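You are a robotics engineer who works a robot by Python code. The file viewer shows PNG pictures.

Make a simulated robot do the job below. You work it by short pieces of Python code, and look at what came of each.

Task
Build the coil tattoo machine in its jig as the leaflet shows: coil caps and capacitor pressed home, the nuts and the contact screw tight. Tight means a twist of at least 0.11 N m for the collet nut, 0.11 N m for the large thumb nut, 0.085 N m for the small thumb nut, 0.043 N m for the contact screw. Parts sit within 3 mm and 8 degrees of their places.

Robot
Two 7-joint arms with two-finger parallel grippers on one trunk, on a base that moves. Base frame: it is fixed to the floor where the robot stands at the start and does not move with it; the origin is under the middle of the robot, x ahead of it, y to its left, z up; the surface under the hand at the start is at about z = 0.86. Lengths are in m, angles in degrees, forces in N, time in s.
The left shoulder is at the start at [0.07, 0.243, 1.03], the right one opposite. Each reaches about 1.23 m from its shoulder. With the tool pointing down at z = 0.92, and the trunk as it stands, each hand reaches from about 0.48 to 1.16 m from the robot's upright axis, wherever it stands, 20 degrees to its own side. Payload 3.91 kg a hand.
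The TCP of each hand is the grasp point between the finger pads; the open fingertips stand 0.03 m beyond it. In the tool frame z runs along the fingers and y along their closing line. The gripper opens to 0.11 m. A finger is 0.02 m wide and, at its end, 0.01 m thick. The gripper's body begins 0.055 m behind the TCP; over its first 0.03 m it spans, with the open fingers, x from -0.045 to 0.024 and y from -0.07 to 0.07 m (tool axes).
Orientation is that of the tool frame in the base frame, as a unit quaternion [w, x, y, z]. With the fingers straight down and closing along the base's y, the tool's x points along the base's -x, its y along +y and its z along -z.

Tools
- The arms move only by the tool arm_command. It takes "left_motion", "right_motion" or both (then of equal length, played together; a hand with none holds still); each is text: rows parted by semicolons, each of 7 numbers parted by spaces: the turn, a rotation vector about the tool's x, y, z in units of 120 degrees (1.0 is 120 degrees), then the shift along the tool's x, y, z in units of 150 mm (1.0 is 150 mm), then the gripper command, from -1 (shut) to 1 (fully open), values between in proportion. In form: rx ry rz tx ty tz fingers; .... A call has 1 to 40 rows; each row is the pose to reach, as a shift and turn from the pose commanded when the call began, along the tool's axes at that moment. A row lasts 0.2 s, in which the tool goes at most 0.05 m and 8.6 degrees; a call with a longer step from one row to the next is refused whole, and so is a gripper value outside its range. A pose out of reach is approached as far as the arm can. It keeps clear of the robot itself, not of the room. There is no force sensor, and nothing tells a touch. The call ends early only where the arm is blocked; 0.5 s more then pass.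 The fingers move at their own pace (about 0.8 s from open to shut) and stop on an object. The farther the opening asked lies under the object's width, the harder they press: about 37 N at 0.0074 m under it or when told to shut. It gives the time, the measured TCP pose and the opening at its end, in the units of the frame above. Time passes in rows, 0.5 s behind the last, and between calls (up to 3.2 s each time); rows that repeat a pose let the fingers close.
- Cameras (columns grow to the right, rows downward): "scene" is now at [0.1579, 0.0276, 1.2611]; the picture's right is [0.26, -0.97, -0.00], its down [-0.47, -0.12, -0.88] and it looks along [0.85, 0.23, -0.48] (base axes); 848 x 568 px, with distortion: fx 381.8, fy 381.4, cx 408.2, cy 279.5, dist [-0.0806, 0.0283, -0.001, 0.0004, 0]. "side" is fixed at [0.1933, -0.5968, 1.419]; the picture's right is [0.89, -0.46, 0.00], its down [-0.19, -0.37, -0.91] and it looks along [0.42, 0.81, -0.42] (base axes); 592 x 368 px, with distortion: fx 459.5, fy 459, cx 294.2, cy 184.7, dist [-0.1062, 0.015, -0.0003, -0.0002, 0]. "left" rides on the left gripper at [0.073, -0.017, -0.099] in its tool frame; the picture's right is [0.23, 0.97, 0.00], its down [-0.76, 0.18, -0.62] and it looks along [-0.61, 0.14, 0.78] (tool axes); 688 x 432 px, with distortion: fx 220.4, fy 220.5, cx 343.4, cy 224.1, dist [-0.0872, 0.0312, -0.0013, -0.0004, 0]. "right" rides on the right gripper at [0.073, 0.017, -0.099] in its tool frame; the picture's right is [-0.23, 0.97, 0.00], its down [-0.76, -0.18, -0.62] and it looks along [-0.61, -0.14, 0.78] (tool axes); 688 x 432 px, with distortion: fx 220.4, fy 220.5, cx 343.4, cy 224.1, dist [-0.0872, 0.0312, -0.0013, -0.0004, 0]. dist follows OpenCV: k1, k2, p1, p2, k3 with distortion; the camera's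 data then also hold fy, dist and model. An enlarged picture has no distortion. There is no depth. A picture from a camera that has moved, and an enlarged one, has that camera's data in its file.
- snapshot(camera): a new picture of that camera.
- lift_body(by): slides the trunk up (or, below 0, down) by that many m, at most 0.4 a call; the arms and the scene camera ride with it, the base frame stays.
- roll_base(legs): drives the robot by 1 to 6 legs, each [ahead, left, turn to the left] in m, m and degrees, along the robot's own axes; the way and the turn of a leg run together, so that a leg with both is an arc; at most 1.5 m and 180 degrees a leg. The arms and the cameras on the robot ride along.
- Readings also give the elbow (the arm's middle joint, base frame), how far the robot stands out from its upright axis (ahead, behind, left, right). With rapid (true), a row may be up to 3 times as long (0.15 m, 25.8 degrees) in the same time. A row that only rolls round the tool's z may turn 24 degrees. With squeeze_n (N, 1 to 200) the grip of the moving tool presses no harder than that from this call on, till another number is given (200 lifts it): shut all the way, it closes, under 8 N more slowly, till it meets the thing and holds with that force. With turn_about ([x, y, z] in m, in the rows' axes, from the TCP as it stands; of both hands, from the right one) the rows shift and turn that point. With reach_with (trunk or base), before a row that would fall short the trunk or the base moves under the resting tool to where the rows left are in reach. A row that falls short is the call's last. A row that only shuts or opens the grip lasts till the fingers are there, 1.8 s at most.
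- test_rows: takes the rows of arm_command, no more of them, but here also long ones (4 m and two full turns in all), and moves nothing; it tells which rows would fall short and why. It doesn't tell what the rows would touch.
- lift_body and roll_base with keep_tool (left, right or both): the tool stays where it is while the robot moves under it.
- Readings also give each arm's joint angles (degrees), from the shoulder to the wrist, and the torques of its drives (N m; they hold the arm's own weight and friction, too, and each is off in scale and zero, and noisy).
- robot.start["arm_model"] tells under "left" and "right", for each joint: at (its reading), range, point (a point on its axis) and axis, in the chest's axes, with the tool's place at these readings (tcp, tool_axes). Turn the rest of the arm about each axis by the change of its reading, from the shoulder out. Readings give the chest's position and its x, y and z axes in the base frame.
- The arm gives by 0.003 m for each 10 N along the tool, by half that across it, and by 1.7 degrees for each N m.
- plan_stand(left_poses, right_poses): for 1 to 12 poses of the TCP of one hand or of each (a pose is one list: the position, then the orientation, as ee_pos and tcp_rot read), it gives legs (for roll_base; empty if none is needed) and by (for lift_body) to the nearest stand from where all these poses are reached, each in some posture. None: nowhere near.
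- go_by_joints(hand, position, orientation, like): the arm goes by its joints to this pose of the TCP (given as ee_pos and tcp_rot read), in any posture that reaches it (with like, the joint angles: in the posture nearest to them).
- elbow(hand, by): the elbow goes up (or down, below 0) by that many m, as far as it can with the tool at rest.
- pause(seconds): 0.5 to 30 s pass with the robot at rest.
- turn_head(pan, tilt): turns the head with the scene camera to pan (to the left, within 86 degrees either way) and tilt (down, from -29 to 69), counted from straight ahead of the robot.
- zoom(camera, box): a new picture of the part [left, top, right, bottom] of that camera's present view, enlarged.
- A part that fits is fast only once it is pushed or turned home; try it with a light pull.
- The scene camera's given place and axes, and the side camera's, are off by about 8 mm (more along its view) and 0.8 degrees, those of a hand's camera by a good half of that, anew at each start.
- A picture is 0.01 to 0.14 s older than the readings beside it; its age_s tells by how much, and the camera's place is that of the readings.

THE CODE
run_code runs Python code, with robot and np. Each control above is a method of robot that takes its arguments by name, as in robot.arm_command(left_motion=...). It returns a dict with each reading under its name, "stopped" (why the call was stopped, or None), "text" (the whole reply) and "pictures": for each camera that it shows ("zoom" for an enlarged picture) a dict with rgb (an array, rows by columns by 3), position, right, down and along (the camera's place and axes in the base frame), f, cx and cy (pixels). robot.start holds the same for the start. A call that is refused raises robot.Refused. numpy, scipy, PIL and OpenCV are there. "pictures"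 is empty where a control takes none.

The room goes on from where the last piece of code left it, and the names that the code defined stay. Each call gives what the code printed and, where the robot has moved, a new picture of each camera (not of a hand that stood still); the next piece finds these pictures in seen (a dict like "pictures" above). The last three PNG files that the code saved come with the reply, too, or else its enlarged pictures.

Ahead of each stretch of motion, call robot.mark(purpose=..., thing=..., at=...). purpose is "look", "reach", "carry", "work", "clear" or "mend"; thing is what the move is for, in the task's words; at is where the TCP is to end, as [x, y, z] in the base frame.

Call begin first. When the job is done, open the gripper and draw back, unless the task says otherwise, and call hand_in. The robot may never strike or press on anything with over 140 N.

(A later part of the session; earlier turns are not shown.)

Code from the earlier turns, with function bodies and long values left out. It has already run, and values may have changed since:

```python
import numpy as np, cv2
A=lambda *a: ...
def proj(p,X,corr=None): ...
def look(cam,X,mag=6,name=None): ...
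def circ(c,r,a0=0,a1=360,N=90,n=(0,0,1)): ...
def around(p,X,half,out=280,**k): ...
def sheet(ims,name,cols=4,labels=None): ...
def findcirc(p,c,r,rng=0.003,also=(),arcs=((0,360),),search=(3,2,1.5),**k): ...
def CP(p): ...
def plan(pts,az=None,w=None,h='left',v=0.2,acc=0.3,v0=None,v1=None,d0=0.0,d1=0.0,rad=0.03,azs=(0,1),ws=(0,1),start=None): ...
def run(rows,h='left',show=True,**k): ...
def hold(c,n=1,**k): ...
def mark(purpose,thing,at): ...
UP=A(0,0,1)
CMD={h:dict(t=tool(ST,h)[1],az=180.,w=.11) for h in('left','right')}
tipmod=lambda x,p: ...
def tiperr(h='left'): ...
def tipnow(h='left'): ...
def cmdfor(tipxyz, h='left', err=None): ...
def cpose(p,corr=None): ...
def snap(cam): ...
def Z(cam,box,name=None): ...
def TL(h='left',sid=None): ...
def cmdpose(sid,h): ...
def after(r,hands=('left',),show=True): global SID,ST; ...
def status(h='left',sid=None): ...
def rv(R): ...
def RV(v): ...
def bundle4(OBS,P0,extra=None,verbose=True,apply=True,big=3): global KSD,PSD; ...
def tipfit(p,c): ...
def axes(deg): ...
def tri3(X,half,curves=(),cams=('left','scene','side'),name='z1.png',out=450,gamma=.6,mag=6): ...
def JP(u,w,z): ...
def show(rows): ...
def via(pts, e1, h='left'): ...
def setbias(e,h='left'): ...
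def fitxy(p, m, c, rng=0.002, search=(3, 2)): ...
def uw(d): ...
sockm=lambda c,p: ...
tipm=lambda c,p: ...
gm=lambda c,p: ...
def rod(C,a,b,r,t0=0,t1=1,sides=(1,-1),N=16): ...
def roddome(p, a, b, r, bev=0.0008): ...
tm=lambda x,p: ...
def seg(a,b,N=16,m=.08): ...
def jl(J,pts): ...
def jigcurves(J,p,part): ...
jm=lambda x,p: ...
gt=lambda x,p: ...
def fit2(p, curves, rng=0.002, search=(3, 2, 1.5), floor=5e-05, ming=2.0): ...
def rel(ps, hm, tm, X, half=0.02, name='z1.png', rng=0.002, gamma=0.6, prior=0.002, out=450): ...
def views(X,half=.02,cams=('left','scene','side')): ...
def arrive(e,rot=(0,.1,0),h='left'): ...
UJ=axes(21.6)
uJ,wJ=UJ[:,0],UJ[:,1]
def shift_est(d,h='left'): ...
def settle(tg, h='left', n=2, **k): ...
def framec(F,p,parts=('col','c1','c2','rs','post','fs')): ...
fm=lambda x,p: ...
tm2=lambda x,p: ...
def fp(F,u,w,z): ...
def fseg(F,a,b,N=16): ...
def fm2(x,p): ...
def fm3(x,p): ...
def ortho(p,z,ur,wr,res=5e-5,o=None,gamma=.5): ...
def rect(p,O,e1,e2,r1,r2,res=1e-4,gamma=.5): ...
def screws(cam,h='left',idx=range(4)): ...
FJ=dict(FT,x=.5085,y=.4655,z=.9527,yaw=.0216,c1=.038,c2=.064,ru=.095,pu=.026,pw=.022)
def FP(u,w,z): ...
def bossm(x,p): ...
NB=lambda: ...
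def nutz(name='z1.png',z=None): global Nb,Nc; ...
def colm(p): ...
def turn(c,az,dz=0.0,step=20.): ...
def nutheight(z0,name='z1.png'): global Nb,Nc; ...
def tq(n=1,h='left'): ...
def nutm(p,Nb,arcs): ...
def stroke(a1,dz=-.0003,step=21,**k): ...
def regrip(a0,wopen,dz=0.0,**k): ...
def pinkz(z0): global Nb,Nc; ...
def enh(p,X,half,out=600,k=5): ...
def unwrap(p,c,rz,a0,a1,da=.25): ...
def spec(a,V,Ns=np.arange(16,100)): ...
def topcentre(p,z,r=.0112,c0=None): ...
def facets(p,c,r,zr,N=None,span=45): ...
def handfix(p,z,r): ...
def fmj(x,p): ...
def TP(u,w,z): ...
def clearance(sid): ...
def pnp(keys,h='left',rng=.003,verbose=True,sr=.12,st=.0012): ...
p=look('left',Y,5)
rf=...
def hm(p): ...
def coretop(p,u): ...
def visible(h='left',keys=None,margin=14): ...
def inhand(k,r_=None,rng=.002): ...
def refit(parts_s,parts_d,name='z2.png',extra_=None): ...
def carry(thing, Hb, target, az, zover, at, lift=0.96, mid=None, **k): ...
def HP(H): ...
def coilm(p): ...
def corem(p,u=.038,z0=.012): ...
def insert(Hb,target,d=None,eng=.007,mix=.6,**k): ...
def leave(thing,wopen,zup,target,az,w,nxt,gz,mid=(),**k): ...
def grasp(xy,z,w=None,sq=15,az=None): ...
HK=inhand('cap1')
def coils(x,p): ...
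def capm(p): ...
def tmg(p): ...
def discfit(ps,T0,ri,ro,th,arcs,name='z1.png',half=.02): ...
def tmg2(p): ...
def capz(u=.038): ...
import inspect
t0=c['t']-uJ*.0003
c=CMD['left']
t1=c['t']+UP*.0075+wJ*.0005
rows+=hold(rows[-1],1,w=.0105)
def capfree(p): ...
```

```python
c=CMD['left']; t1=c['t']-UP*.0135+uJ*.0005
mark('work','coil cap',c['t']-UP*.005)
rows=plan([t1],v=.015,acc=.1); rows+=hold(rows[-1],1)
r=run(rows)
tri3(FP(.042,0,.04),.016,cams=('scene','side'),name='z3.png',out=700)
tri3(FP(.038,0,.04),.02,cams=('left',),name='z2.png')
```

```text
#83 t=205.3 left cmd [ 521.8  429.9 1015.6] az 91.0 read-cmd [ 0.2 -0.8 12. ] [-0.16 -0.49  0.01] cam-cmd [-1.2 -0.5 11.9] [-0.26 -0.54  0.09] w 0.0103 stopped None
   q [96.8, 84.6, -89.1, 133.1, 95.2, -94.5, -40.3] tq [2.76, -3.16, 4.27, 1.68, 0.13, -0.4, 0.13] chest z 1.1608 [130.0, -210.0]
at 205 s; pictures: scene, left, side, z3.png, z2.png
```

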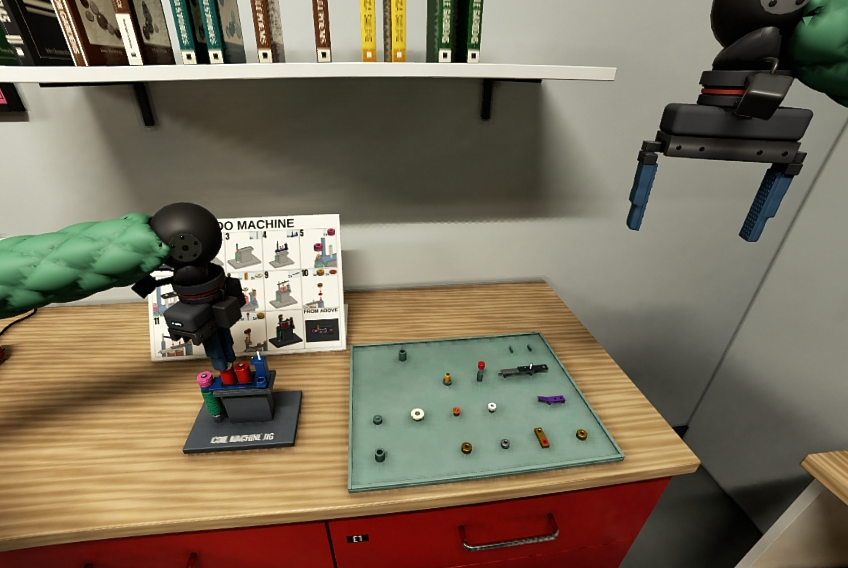

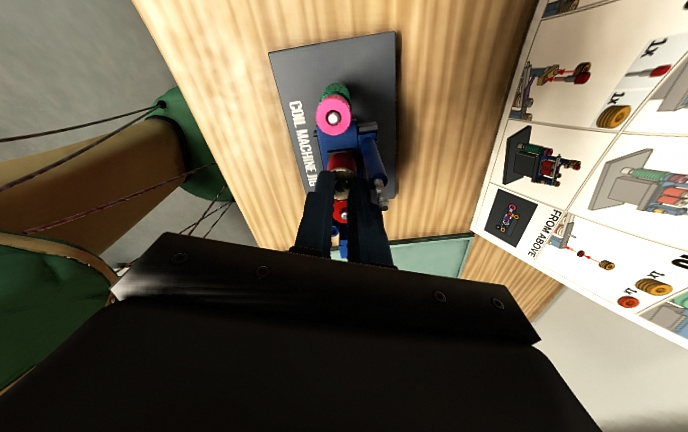

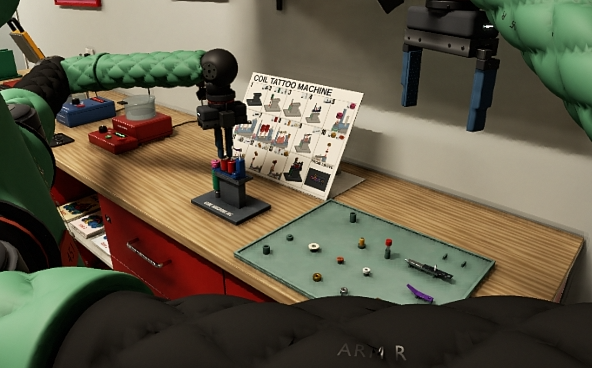

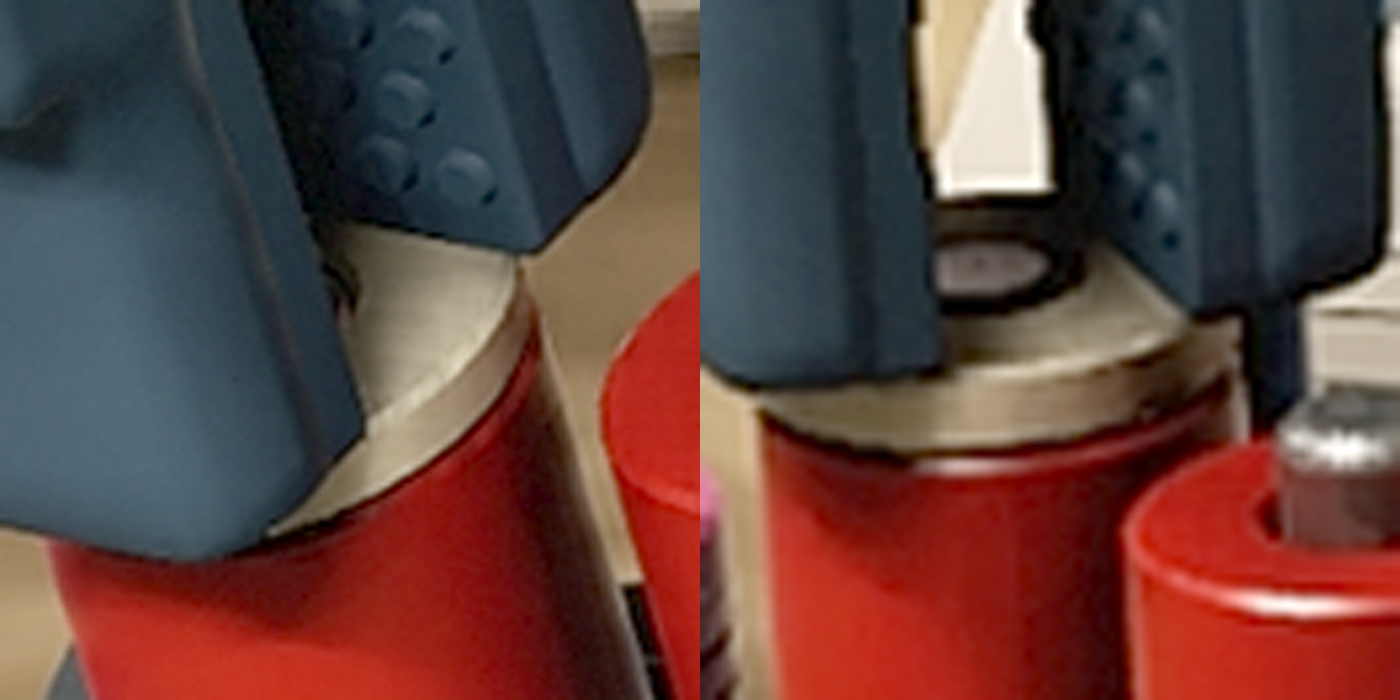

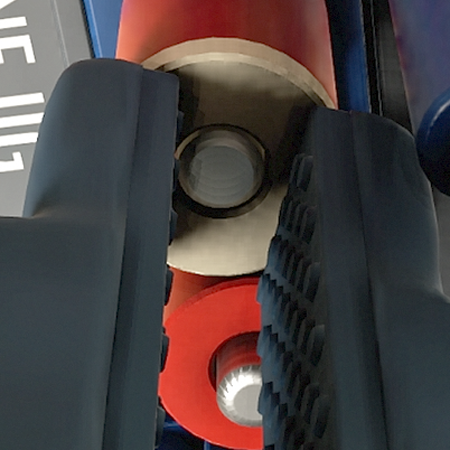

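```python
c=CMD['left']; t1=c['t']+UP*.0130
rows=plan([t1],v=.03,acc=.2); rows+=hold(rows[-1],1,w=.027)
r=run(rows)
tri3(FP(.042,0,.04),.016,cams=('scene','side'),name='z3.png',out=700)
tri3(FP(.038,0,.04),.02,cams=('left',),name='z2.png')
```

```text
#84 t=206.6 left cmd [ 521.8  429.9 1028.6] az 91.0 read-cmd [ 0.5 -0.8  1.7] [-0.08 -0.08  0.09] cam-cmd [ 0.6 -0.6  1.3] [-0.32 -0.22  0.08] w 0.0273 stopped None
   q [96.9, 84.5, -88.6, 133.0, 95.9, -95.2, -40.2] tq [15.0, -3.77, 15.36, -0.25, -0.02, -0.13, 0.23] chest z 1.1611 [130.0, -210.0]
at 207 s; pictures: scene, left, side, z3.png, z2.png
```

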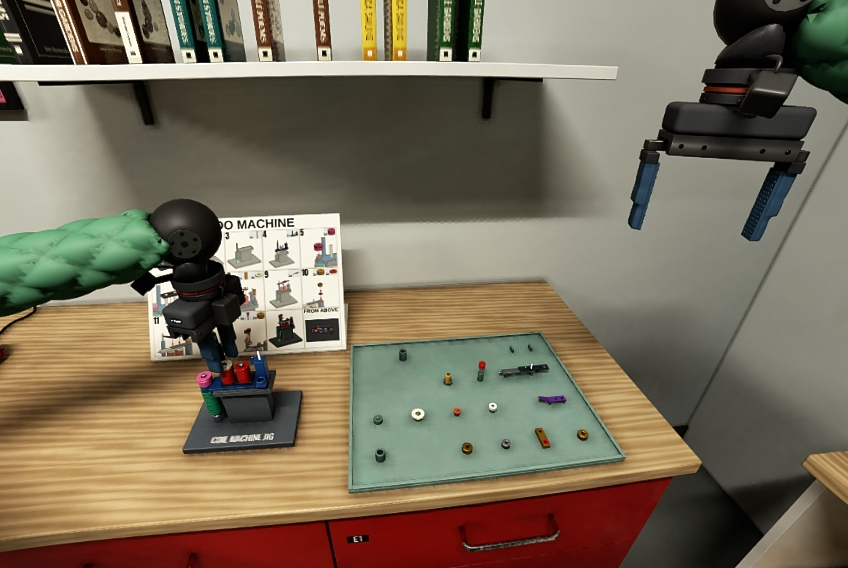

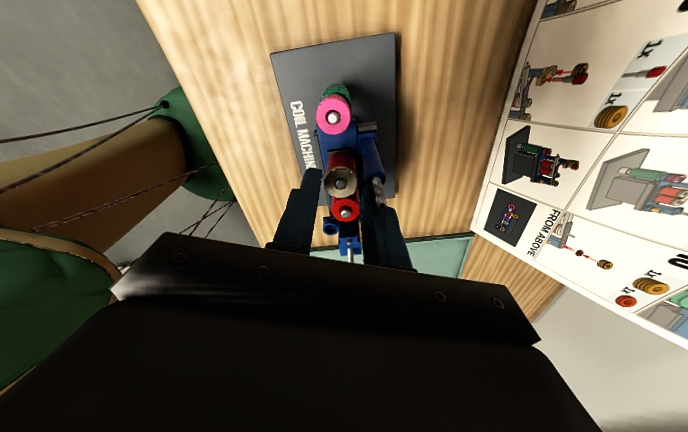

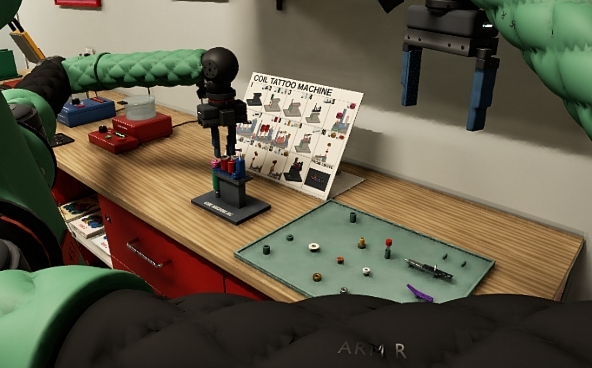

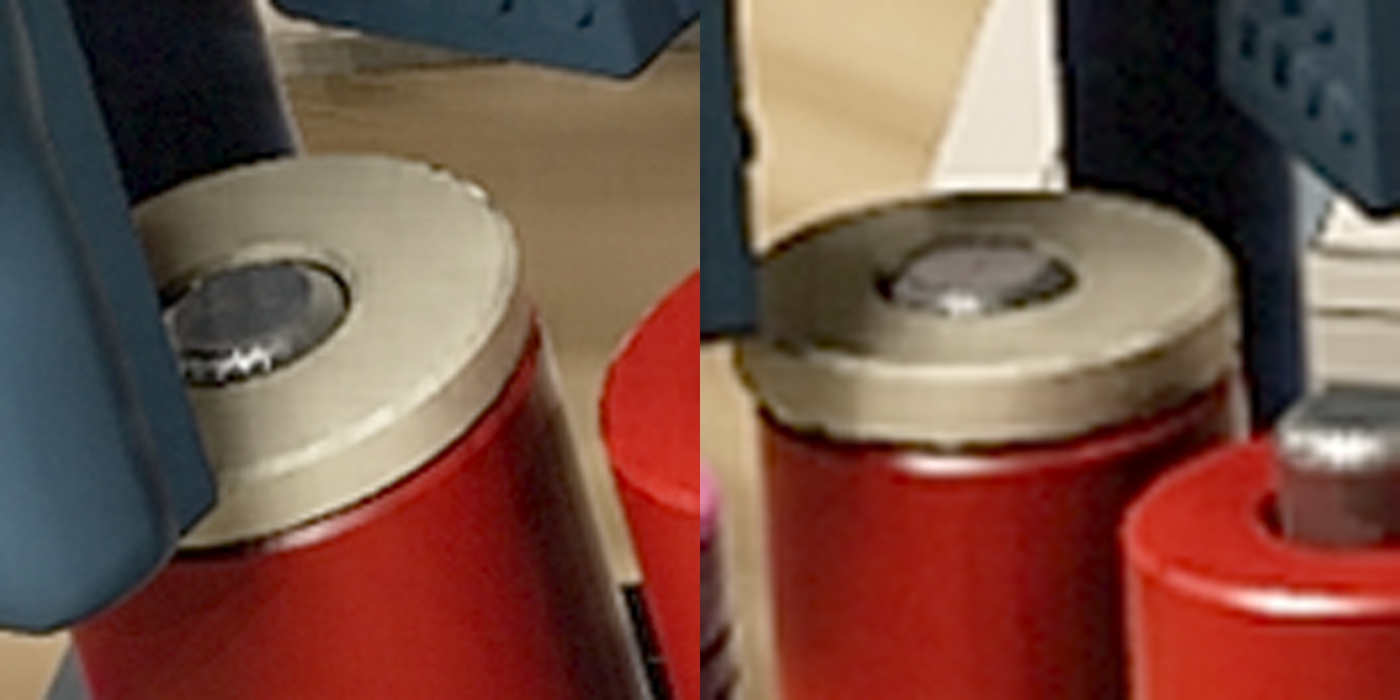

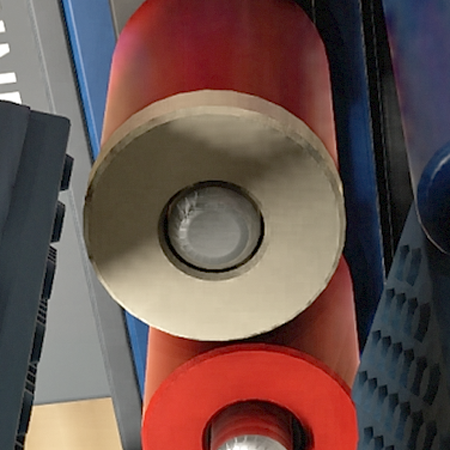

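```python
tri3(FP(.042,0,.025),.035,cams=('scene','side'),name='z1.png',out=700)
pre={k:look(k,FP(.045,0,.025),mag=6) for k in ('scene','side')}
c=CMD['left']; t1=c['t']-UP*.0058-A(.0005,0,0)
mark('work','coil cap',t1)
rows=plan([t1],v=.025,acc=.2); rows+=hold(rows[-1],1,w=0.0); rows+=plan([t1+UP*.002],start=rows[-1],v=.01,acc=.1); rows+=hold(rows[-1],1)
r=run(rows,squeeze_n=10)
tri3(FP(.042,0,.025),.035,cams=('scene','side'),name='z3.png',out=700)
tri3(FP(.042,0,.04),.016,cams=('scene','side'),name='z2.png',out=700)
```

```text
#85 t=208.7 left cmd [ 521.3  429.9 1024.8] az 91.0 read-cmd [-0.7 -0.5  2.8] [0.16 0.16 0.01] cam-cmd [ 0.6 -0.9  1.5] [0.03 0.14 0.08] w 0.0217 stopped None
   q [96.5, 84.4, -88.6, 133.1, 95.6, -95.3, -40.0] tq [14.21, -3.73, 14.96, 0.38, -0.01, 0.06, 0.13] chest z 1.1613 [130.0, -210.0]
at 209 s; pictures: scene, left, side, z1.png, z3.png, z2.png
```

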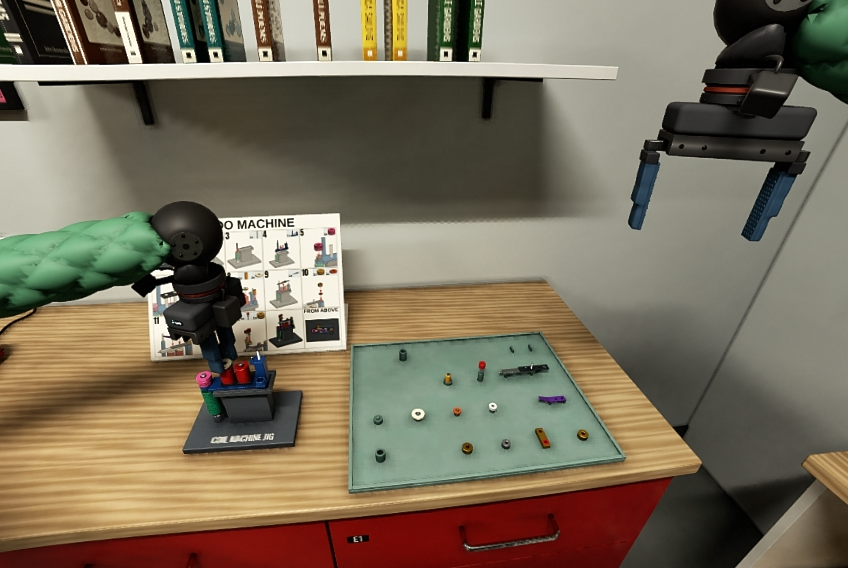

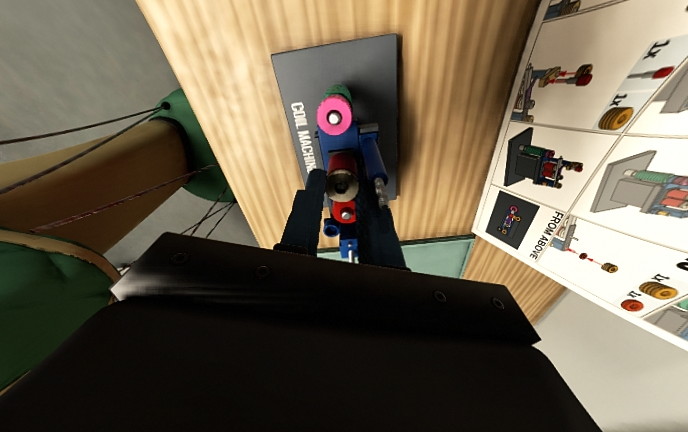

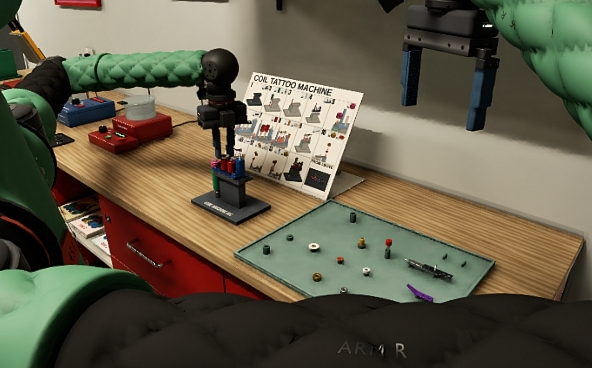

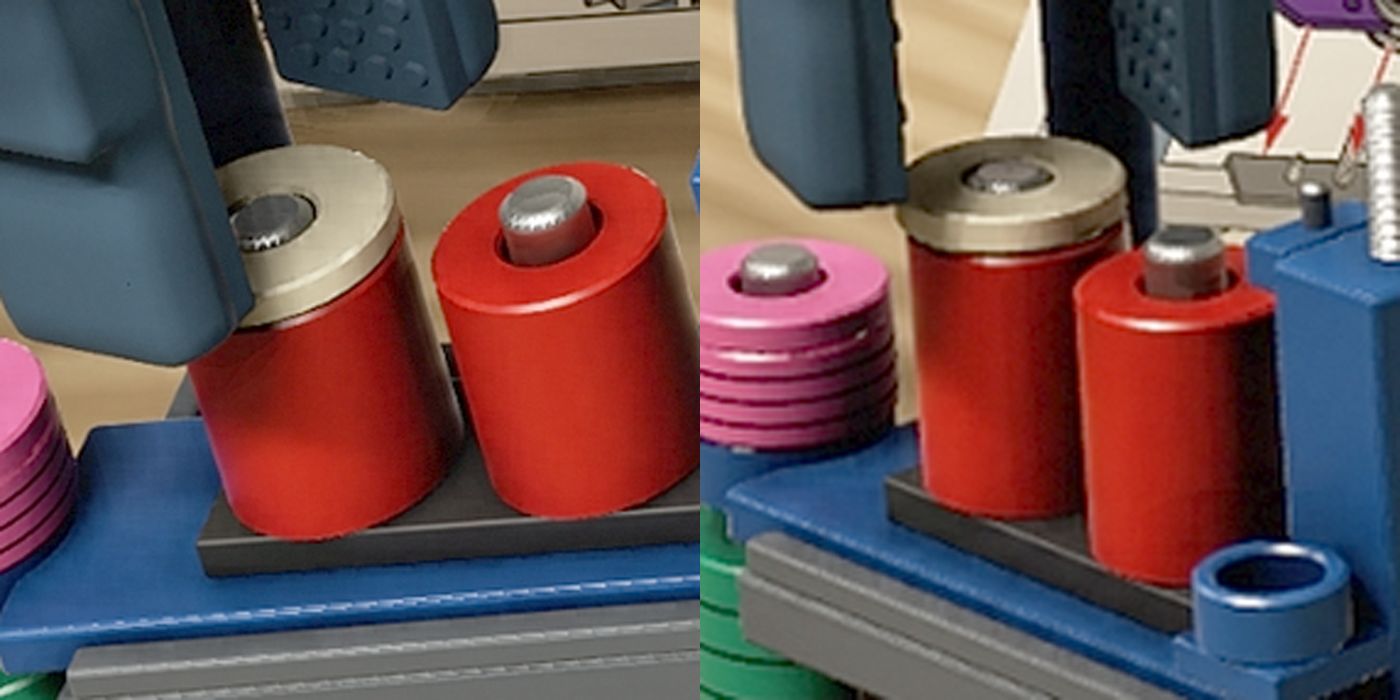

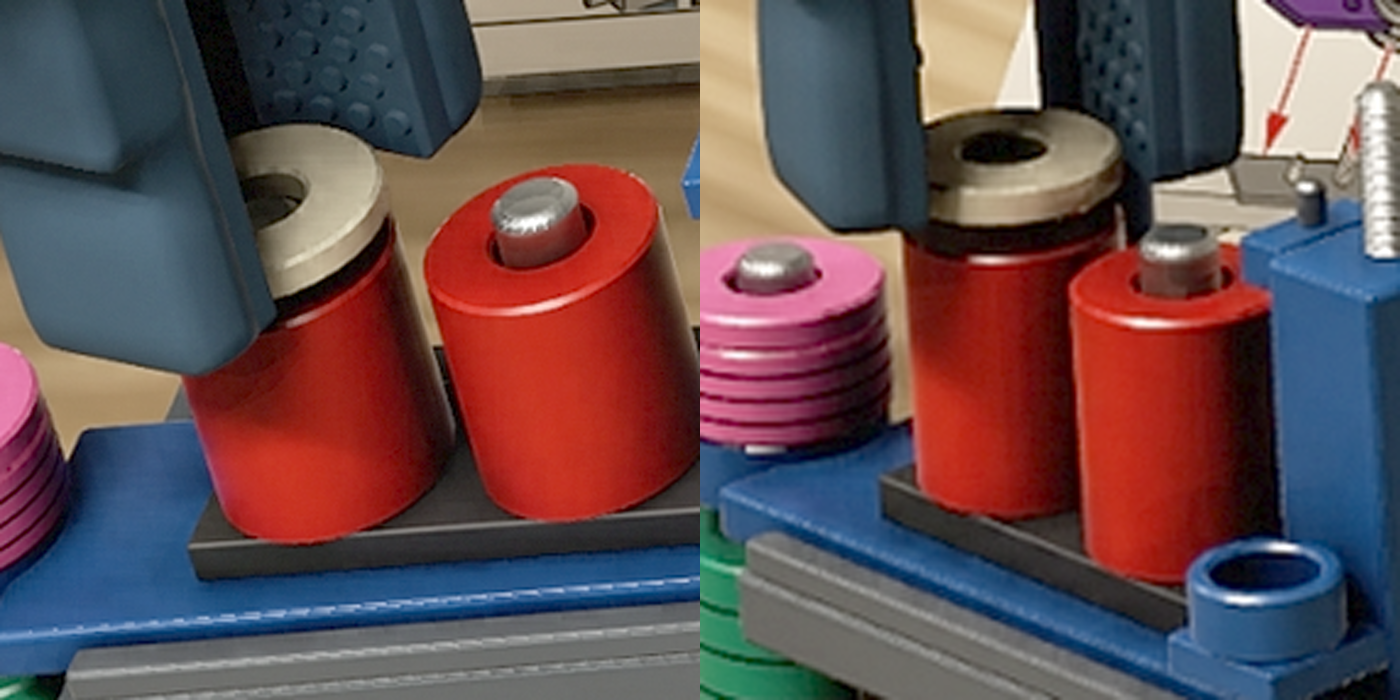

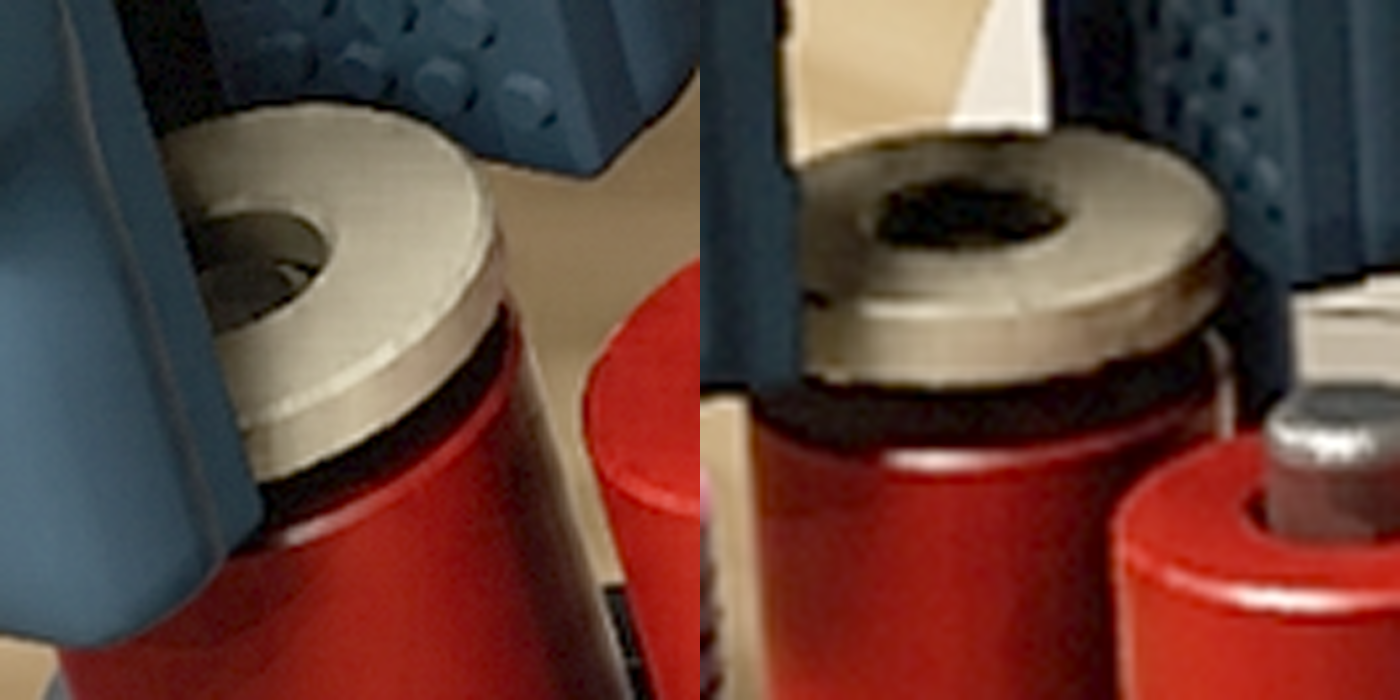

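```python
c=CMD['left']; t0=c['t'].copy()
mark('mend','coil cap',t0+UP*.003)
rows=hold(c,1)+plan([t0+UP*.012],v=.04,acc=.2); rows+=plan([t0+UP*.0032],start=rows[-1],v=.03,acc=.15)
r=run(rows,squeeze_n=200)
print(FJ)
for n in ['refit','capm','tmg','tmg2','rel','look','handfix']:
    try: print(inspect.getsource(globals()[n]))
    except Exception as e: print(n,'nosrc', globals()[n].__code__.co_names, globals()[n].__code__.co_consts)
```

```text
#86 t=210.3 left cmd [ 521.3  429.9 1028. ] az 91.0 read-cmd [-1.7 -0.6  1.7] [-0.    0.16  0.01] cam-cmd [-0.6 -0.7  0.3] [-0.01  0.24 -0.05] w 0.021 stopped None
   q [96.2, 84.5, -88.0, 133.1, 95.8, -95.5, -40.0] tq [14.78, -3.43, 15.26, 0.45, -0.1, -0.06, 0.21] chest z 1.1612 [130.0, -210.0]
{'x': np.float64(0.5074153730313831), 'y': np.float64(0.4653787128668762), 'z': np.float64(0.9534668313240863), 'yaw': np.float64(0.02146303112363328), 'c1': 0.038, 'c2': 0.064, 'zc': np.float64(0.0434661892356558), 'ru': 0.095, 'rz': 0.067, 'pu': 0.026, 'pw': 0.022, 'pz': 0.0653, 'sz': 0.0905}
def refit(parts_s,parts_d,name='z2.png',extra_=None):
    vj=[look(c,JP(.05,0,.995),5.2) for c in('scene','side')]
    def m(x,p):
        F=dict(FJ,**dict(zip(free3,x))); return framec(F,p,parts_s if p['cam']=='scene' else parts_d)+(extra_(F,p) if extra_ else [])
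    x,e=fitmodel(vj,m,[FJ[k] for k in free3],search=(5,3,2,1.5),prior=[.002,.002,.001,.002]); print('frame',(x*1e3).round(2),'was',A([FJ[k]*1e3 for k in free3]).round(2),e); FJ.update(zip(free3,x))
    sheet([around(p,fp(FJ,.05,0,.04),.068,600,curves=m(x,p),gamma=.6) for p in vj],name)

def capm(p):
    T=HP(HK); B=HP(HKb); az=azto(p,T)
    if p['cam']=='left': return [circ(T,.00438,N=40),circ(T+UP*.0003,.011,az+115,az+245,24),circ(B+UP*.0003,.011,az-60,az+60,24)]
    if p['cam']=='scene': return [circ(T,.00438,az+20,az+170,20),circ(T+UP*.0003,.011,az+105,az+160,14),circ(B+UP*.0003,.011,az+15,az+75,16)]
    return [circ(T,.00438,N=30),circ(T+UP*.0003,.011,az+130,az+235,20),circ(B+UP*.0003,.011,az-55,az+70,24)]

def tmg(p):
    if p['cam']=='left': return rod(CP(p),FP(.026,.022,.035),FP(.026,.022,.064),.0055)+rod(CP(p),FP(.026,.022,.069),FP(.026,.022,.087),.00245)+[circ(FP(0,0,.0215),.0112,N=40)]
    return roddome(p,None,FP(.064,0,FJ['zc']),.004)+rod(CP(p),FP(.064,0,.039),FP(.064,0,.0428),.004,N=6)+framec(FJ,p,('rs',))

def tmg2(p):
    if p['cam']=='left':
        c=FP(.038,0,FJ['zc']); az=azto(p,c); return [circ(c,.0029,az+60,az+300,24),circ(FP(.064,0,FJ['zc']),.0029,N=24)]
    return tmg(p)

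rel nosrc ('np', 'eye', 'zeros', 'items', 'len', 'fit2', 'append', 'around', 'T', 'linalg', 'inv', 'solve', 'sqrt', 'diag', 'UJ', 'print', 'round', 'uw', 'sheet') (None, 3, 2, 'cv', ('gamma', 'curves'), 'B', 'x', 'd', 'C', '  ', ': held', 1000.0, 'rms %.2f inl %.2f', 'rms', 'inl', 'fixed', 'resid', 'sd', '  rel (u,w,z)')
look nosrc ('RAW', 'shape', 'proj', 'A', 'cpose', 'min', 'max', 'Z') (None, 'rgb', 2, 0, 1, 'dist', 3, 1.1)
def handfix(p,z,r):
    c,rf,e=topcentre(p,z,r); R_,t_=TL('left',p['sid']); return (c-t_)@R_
at 210 s; pictures: scene, side
```

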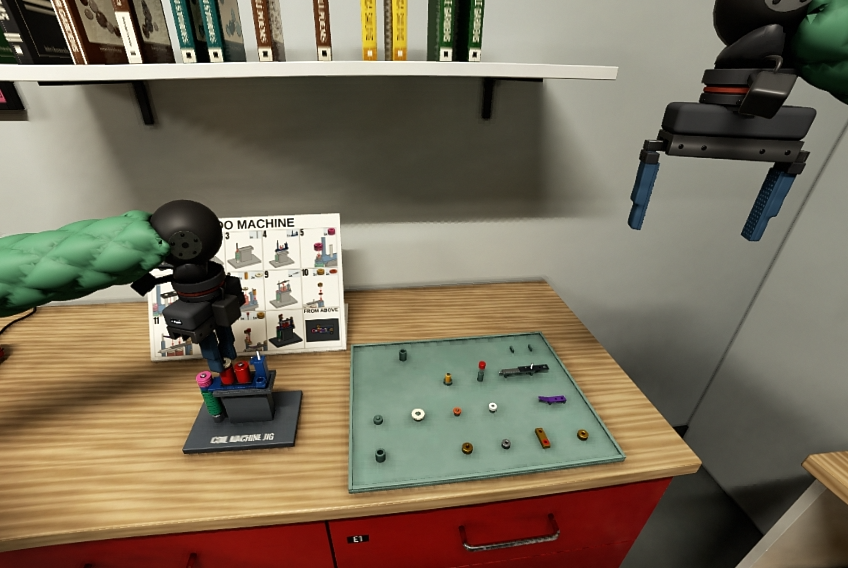

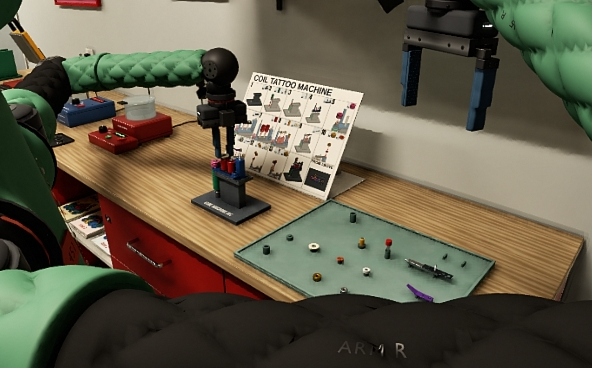

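```python
FJ0=dict(FJ)
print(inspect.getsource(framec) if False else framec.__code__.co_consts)
refit(('col','c2','rs'),('col','c2','rs'))
print(uw(A(FJ['x']-FJ0['x'],FJ['y']-FJ0['y'],FJ['z']-FJ0['z'])), (FJ['yaw']-FJ0['yaw'])*1e3)
tri3(FP(.038,0,.045),.018,name='z1.png',out=500)
```

```text
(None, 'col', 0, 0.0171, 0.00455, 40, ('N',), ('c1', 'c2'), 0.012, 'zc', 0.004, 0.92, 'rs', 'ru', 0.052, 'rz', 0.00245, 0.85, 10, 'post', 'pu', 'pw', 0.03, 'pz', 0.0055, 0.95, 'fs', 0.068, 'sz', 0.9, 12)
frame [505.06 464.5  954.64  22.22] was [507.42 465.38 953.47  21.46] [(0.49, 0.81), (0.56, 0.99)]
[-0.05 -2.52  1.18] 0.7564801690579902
at 210 s; pictures: z2.png, z1.png
```

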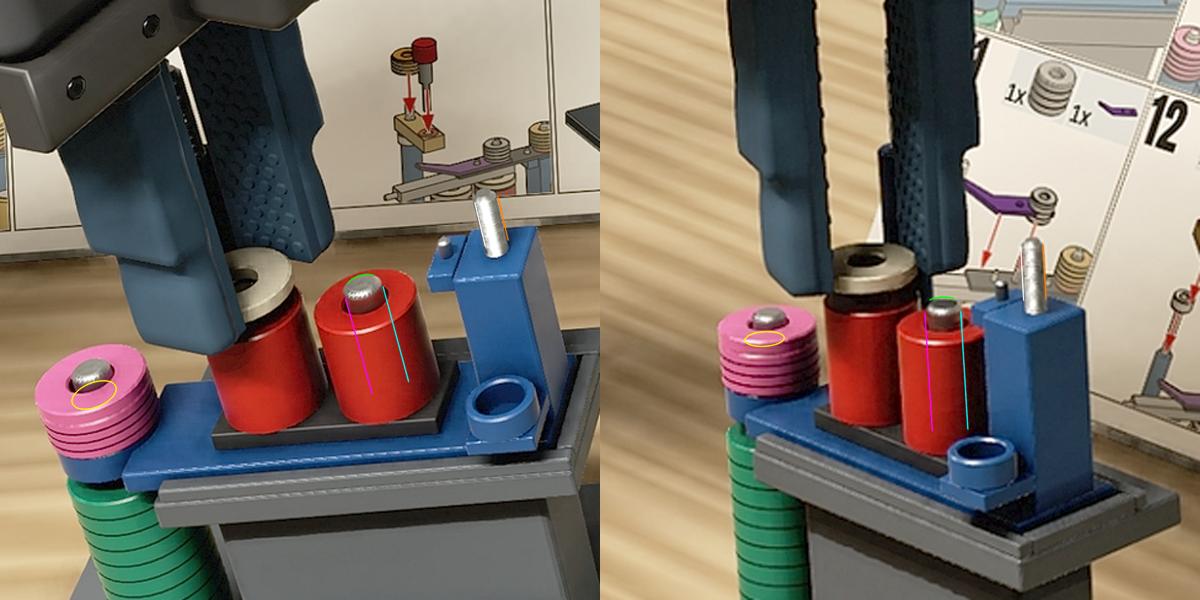

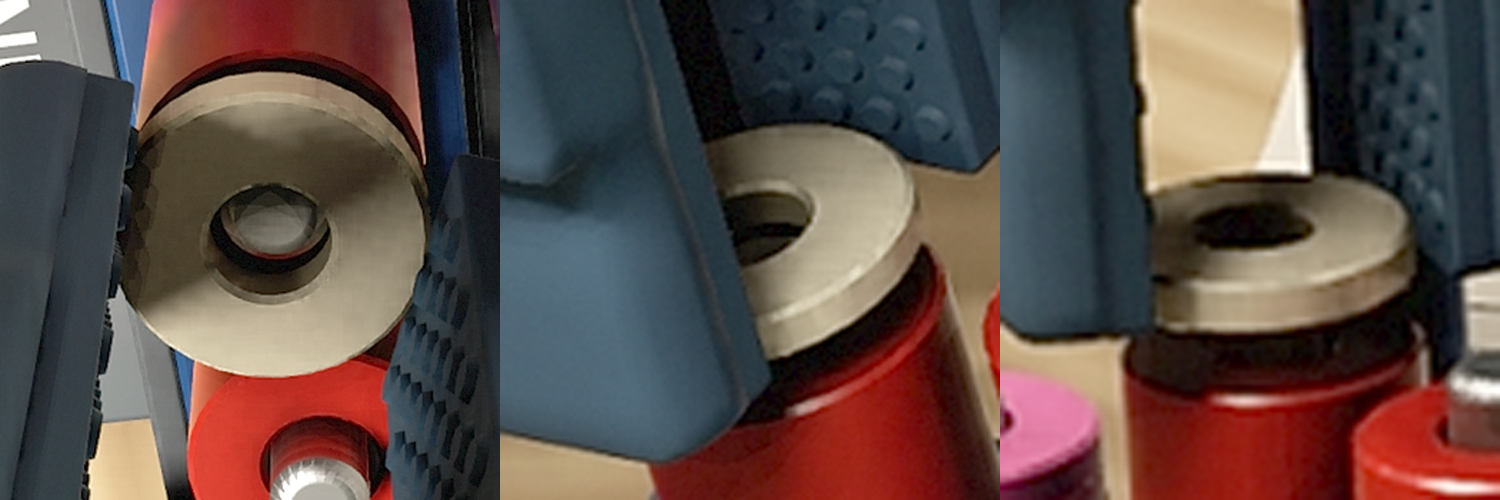

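```python
FJ.update(FJ0)
import cv2
FEAT={'pink':(0,0,.020),'socket':(.0943,-.0175,.021),'stud':(.095,0,.058),'pin':(.084,0,.051),'colbot':(.100,-.0085,.03),'basefront':(.012,-.018,.004),'posttop':(.026,.022,.066)}
def patch(p,X,half=.011,out=160):
    return np.asarray(around(p,X,half,out,gamma=.7)).astype(np.float32)
def flow(p0,p1,X,half=.011,out=160,X1=None):
    a=cv2.cvtColor(patch(p0,X,half,out),cv2.COLOR_RGB2GRAY); b=cv2.cvtColor(patch(p1,X if X1 is None else X1,half,out),cv2.COLOR_RGB2GRAY)
    W=np.eye(2,3,dtype=np.float32)
    try: cc,W=cv2.findTransformECC(a,b,W,cv2.MOTION_TRANSLATION,(3,100,1e-5),None,5)
    except cv2.error: return None,0
    return W[:,2]*2*half/out,cc
now={k:look(k,FP(.045,0,.025),mag=6) for k in ('scene','side')}
for k,f in FEAT.items():
    print(k,[(c,)+tuple(None if v is None else np.round(A(v)*(1e3 if np.ndim(v) else 1),2) for v in flow(pre[c],now[c],FP(*f))) for c in pre])
sheet([around(p,FP(.05,0,.02),.06,700,gamma=.6) for p in (pre['side'],now['side'])],'z1.png')
sheet([around(p,FP(.05,0,.02),.06,700,gamma=.6) for p in (pre['scene'],now['scene'])],'z2.png')
print(pre['side'].keys())
```

```text
pink [('scene', array([-0.73, -0.06]), np.float64(0.97)), ('side', array([-0.4 , -0.16]), np.float64(0.94))]
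socket [('scene', array([-0.83,  0.13]), np.float64(0.99)), ('side', array([-0.48, -0.22]), np.float64(0.99))]
stud [('scene', array([-0.75,  0.17]), np.float64(0.95)), ('side', array([-0.24, -0.05]), np.float64(0.96))]
pin [('scene', array([-1.09, -0.1 ]), np.float64(0.99)), ('side', array([-0.34, -0.02]), np.float64(0.83))]
colbot [('scene', array([-0.86,  0.15]), np.float64(0.99)), ('side', array([-0.49, -0.22]), np.float64(0.99))]
basefront [('scene', array([-0.29,  0.13]), np.float64(0.96)), ('side', array([-0.36, -0.16]), np.float64(0.96))]
posttop [('scene', array([-1.34,  0.1 ]), np.float64(0.43)), ('side', array([-0.54, -0.18]), np.float64(0.98))]
dict_keys(['position', 'right', 'down', 'along', 'f', 'cx', 'cy', 'age_s', 'rgb', 'cam', 'R0', 'sid'])
at 210 s; pictures: z1.png, z2.png
```

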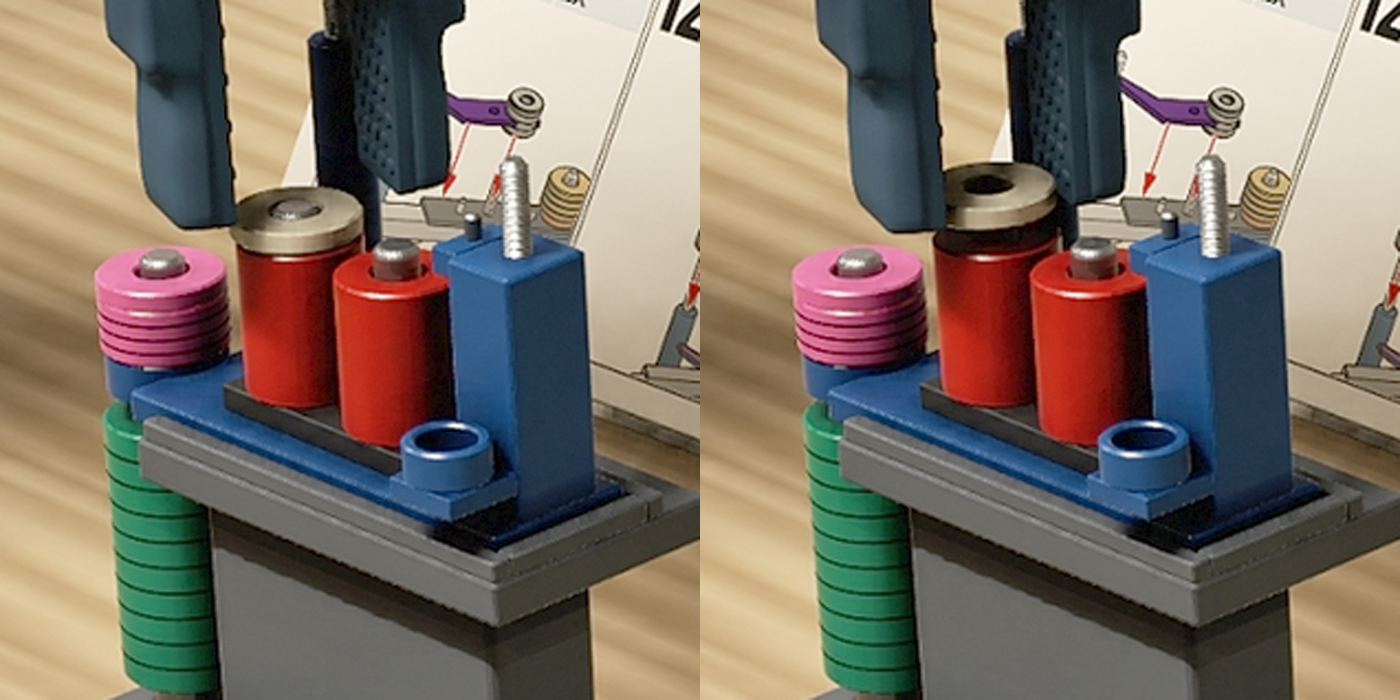

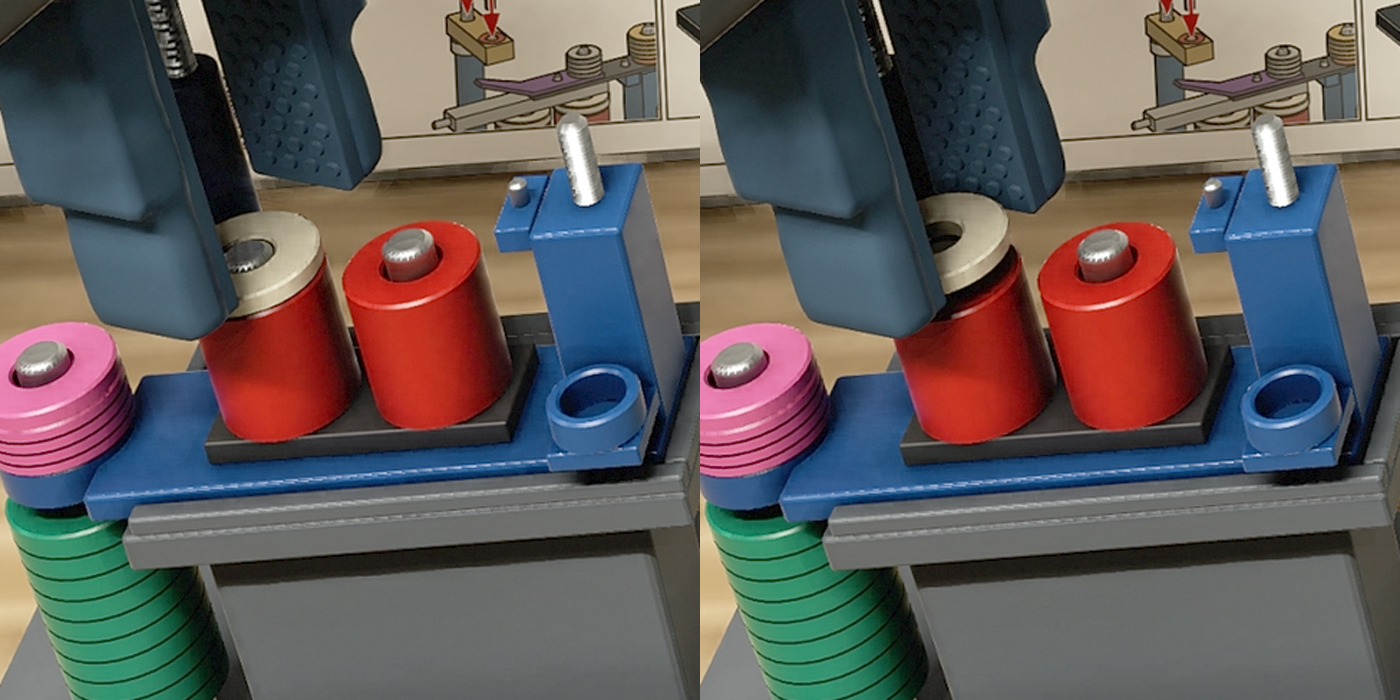

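```python
REF=dict(pre); FREF=dict(FJ0)
def axes(p,X):
    # picture axes (right, down) of the view turned to X
    d=X-CP(p); d/=np.linalg.norm(d); a=A(p['right']); 
    J=np.array([ (np.asarray(proj(p,X+e*1e-3)).ravel()[:2]-np.asarray(proj(p,X)).ravel()[:2]) for e in np.eye(3)]).T*1e3
    return J
def cpatch(p,X,half,out=160):
    u,v=np.asarray(proj(p,X)).ravel()[:2]; J=axes(p,X); s=np.linalg.svd(J)[1].mean()*half*2/out
    M=A([[s,0,u-s*(out-1)/2],[0,s,v-s*(out-1)/2]]).reshape(2,3)
    g=cv2.cvtColor(p['rgb'],cv2.COLOR_RGB2GRAY).astype(np.float32)**.6
    return cv2.warpAffine(g,M,(out,out),flags=cv2.INTER_CUBIC|cv2.WARP_INVERSE_MAP),J/s
def track(keys=('pink','socket','stud','colbot'),update=True,tilt=False,vs=None,half=.010):
    vs=vs or {k:look(k,FP(.045,0,.025),mag=6) for k in ('scene','side')}; Am=[];b=[]
    for k in keys:
        for c in vs:
            X0=fp(FREF,*FEAT[k]); X1=FP(*FEAT[k]); a,J0=cpatch(REF[c],X0,half); g,J=cpatch(vs[c],X1,half); W=np.eye(2,3,dtype=np.float32)
            try: cc,W=cv2.findTransformECC(a,g,W,cv2.MOTION_TRANSLATION,(3,100,1e-5),None,5)
            except cv2.error: continue
            if cc<.93: continue
            rr=X1-FP(.05,0,0); G=np.c_[uJ,wJ,UP,np.cross(UP,rr),np.cross(wJ,rr),np.cross(uJ,rr)]; sc=np.linalg.svd(J)[1].mean()
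            Am.append(J@G/sc); b.append(W[:,2]/sc); 
    Am=np.vstack(Am); b=np.concatenate(b); n=6 if tilt else 4; pr=A([.003,.001,.0002 if not tilt else .002,.02,.03,.03])[:n]
    x=np.linalg.solve(Am[:,:n].T@Am[:,:n]/1e-8+np.diag(pr**-2),Am[:,:n].T@b/1e-8); res=(Am[:,:n]@x-b)
    print('frame moved (u,w,z)',(x[:3]*1e3).round(2),'turn (yaw,pitch,roll)',np.degrees(x[3:]).round(2),'n',len(b)//2,'rms',round(res.std()*1e3,2))
    if update:
        o=FP(0,0,0)+uJ*x[0]+wJ*x[1]+np.cross(UP,FP(0,0,0)-FP(.05,0,0))*x[3]; FJ.update(x=o[0],y=o[1],yaw=FJ['yaw']+np.degrees(x[3])/1e3)
        o=FP(.05,0,0)-fp(FREF,.05,0,0); print('  from ref',uw(o),round((FJ['yaw']-FREF['yaw'])*1e3,2))
    return x
track(vs=now); track(vs=now,update=False,tilt=True)
R_,t_=TL(); print(uw(tipnow()-FP(.038,0,0)))
setbias(A(-.0011,-.0006,.0010))
HK=A(-.0009,0,.0267); HKb=HK+A(0,0,.004)
p=look('left',HP(HK)); c,rf,e,E=findcirc(p,HP(HK),.00438,.002); HK=(c-TL()[1])@TL()[0]; HKb=HK+A(0,0,.0035); print(HK,rf,e)
d=capz(.038)
```

```text
Traceback (most recent call last):
  File "code113", line 29, in <module>
    track(vs=now); track(vs=now,update=False,tilt=True)
    ~~~~~^^^^^^^^
  File "code113", line 16, in track
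    X0=fp(FREF,*FEAT[k]); X1=FP(*FEAT[k]); a,J0=cpatch(REF[c],X0,half); g,J=cpatch(vs[c],X1,half); W=np.eye(2,3,dtype=np.float32)
  File "code46", line 2, in fp
    def fp(F,u,w,z): return A(F['x'],F['y'],F['z'])+axes(F['yaw']*1e3)@RV([np.radians(F.get('ru_',0)*1e3),np.radians(F.get('rw_',0)*1e3),0])@A(u,w,z)
                                                    ~~~~^^^^^^^^^^^^^^
TypeError: axes() missing 1 required positional argument: 'X'
at 210 s; pictures: none, as the robot has not moved
```

```python
jac=axes
def axes(yaw):
    a=np.radians(yaw); return np.array([[np.sin(a),np.cos(a),0],[-np.cos(a),np.sin(a),0],[0,0,1.]])
print(np.abs(axes(FJ['yaw']*1e3)-UJ).max(), FP(.038,0,.04))
import types
def allnames(co):
    s=set(co.co_names)
    for k in co.co_consts:
        if isinstance(k,types.CodeType): s|=allnames(k)
    return s
mine={'patch','flow','track','cpatch','now','pre','capfree','cur','names','REF','FREF','FEAT','FJ0','jac'}
for n,f in list(globals().items()):
    if isinstance(f,types.FunctionType) and n not in mine and f.__globals__ is globals():
        x=allnames(f.__code__)&mine
        if x: print(n,x)
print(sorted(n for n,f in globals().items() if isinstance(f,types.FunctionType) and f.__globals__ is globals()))
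def cpatch(p,X,half,out=160):
    u,v=np.asarray(proj(p,X)).ravel()[:2]; J=jac(p,X); s=np.linalg.svd(J)[1].mean()*half*2/out
    M=np.array([[s,0,u-s*(out-1)/2],[0,s,v-s*(out-1)/2]])
    g=cv2.cvtColor(p['rgb'],cv2.COLOR_RGB2GRAY).astype(np.float32)**.6
    return cv2.warpAffine(g,M,(out,out),flags=cv2.INTER_CUBIC|cv2.WARP_INVERSE_MAP),J/s
track(vs=now); track(vs=now,update=False,tilt=True)
R_,t_=TL(); print(uw(tipnow()-FP(.038,0,0)))
setbias(A(-.0011,-.0006,.0010))
HK=A(-.0009,0,.0267); HKb=HK+A(0,0,.004)
p=look('left',HP(HK)); c,rf,e,E=findcirc(p,HP(HK),.00438,.002); HK=(c-TL()[1])@TL()[0]; HKb=HK+A(0,0,.0035); print(HK,rf,e)
d=capz(.038)
```

```text
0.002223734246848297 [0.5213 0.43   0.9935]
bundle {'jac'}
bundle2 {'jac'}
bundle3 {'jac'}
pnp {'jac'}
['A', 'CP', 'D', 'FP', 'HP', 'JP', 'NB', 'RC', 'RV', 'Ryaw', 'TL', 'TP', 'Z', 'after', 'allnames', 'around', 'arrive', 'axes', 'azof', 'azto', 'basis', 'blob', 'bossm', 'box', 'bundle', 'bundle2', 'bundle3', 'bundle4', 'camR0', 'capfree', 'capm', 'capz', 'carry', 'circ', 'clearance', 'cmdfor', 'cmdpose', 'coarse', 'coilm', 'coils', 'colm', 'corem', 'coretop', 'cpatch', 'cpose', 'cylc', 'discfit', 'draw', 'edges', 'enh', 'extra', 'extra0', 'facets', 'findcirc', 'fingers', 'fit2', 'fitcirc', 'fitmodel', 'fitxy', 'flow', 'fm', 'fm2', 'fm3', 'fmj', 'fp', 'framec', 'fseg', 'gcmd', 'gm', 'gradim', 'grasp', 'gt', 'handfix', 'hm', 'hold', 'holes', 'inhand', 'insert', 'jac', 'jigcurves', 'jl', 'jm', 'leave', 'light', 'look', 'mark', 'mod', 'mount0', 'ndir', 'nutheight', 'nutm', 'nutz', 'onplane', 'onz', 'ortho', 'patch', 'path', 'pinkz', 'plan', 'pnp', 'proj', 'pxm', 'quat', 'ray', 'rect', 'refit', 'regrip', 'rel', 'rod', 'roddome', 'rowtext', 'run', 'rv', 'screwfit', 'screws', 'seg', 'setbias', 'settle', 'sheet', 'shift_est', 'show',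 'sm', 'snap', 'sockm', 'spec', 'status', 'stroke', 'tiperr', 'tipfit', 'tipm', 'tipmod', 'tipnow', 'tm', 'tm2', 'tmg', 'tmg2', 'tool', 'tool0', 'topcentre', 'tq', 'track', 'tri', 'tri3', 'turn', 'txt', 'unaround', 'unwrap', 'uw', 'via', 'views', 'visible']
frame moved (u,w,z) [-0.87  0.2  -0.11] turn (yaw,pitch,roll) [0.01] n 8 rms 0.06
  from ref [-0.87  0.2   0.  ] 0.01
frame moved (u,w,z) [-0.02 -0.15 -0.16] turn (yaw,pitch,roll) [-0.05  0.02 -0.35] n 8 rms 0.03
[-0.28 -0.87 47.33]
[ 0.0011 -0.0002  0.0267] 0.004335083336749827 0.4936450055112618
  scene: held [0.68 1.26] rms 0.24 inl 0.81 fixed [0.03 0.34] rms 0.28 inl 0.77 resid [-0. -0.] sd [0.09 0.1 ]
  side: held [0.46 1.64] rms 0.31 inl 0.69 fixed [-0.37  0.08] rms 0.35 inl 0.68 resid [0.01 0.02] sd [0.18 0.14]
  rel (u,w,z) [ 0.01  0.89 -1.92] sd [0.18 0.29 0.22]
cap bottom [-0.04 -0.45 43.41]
at 210 s; pictures: z1.png, z2.png
```

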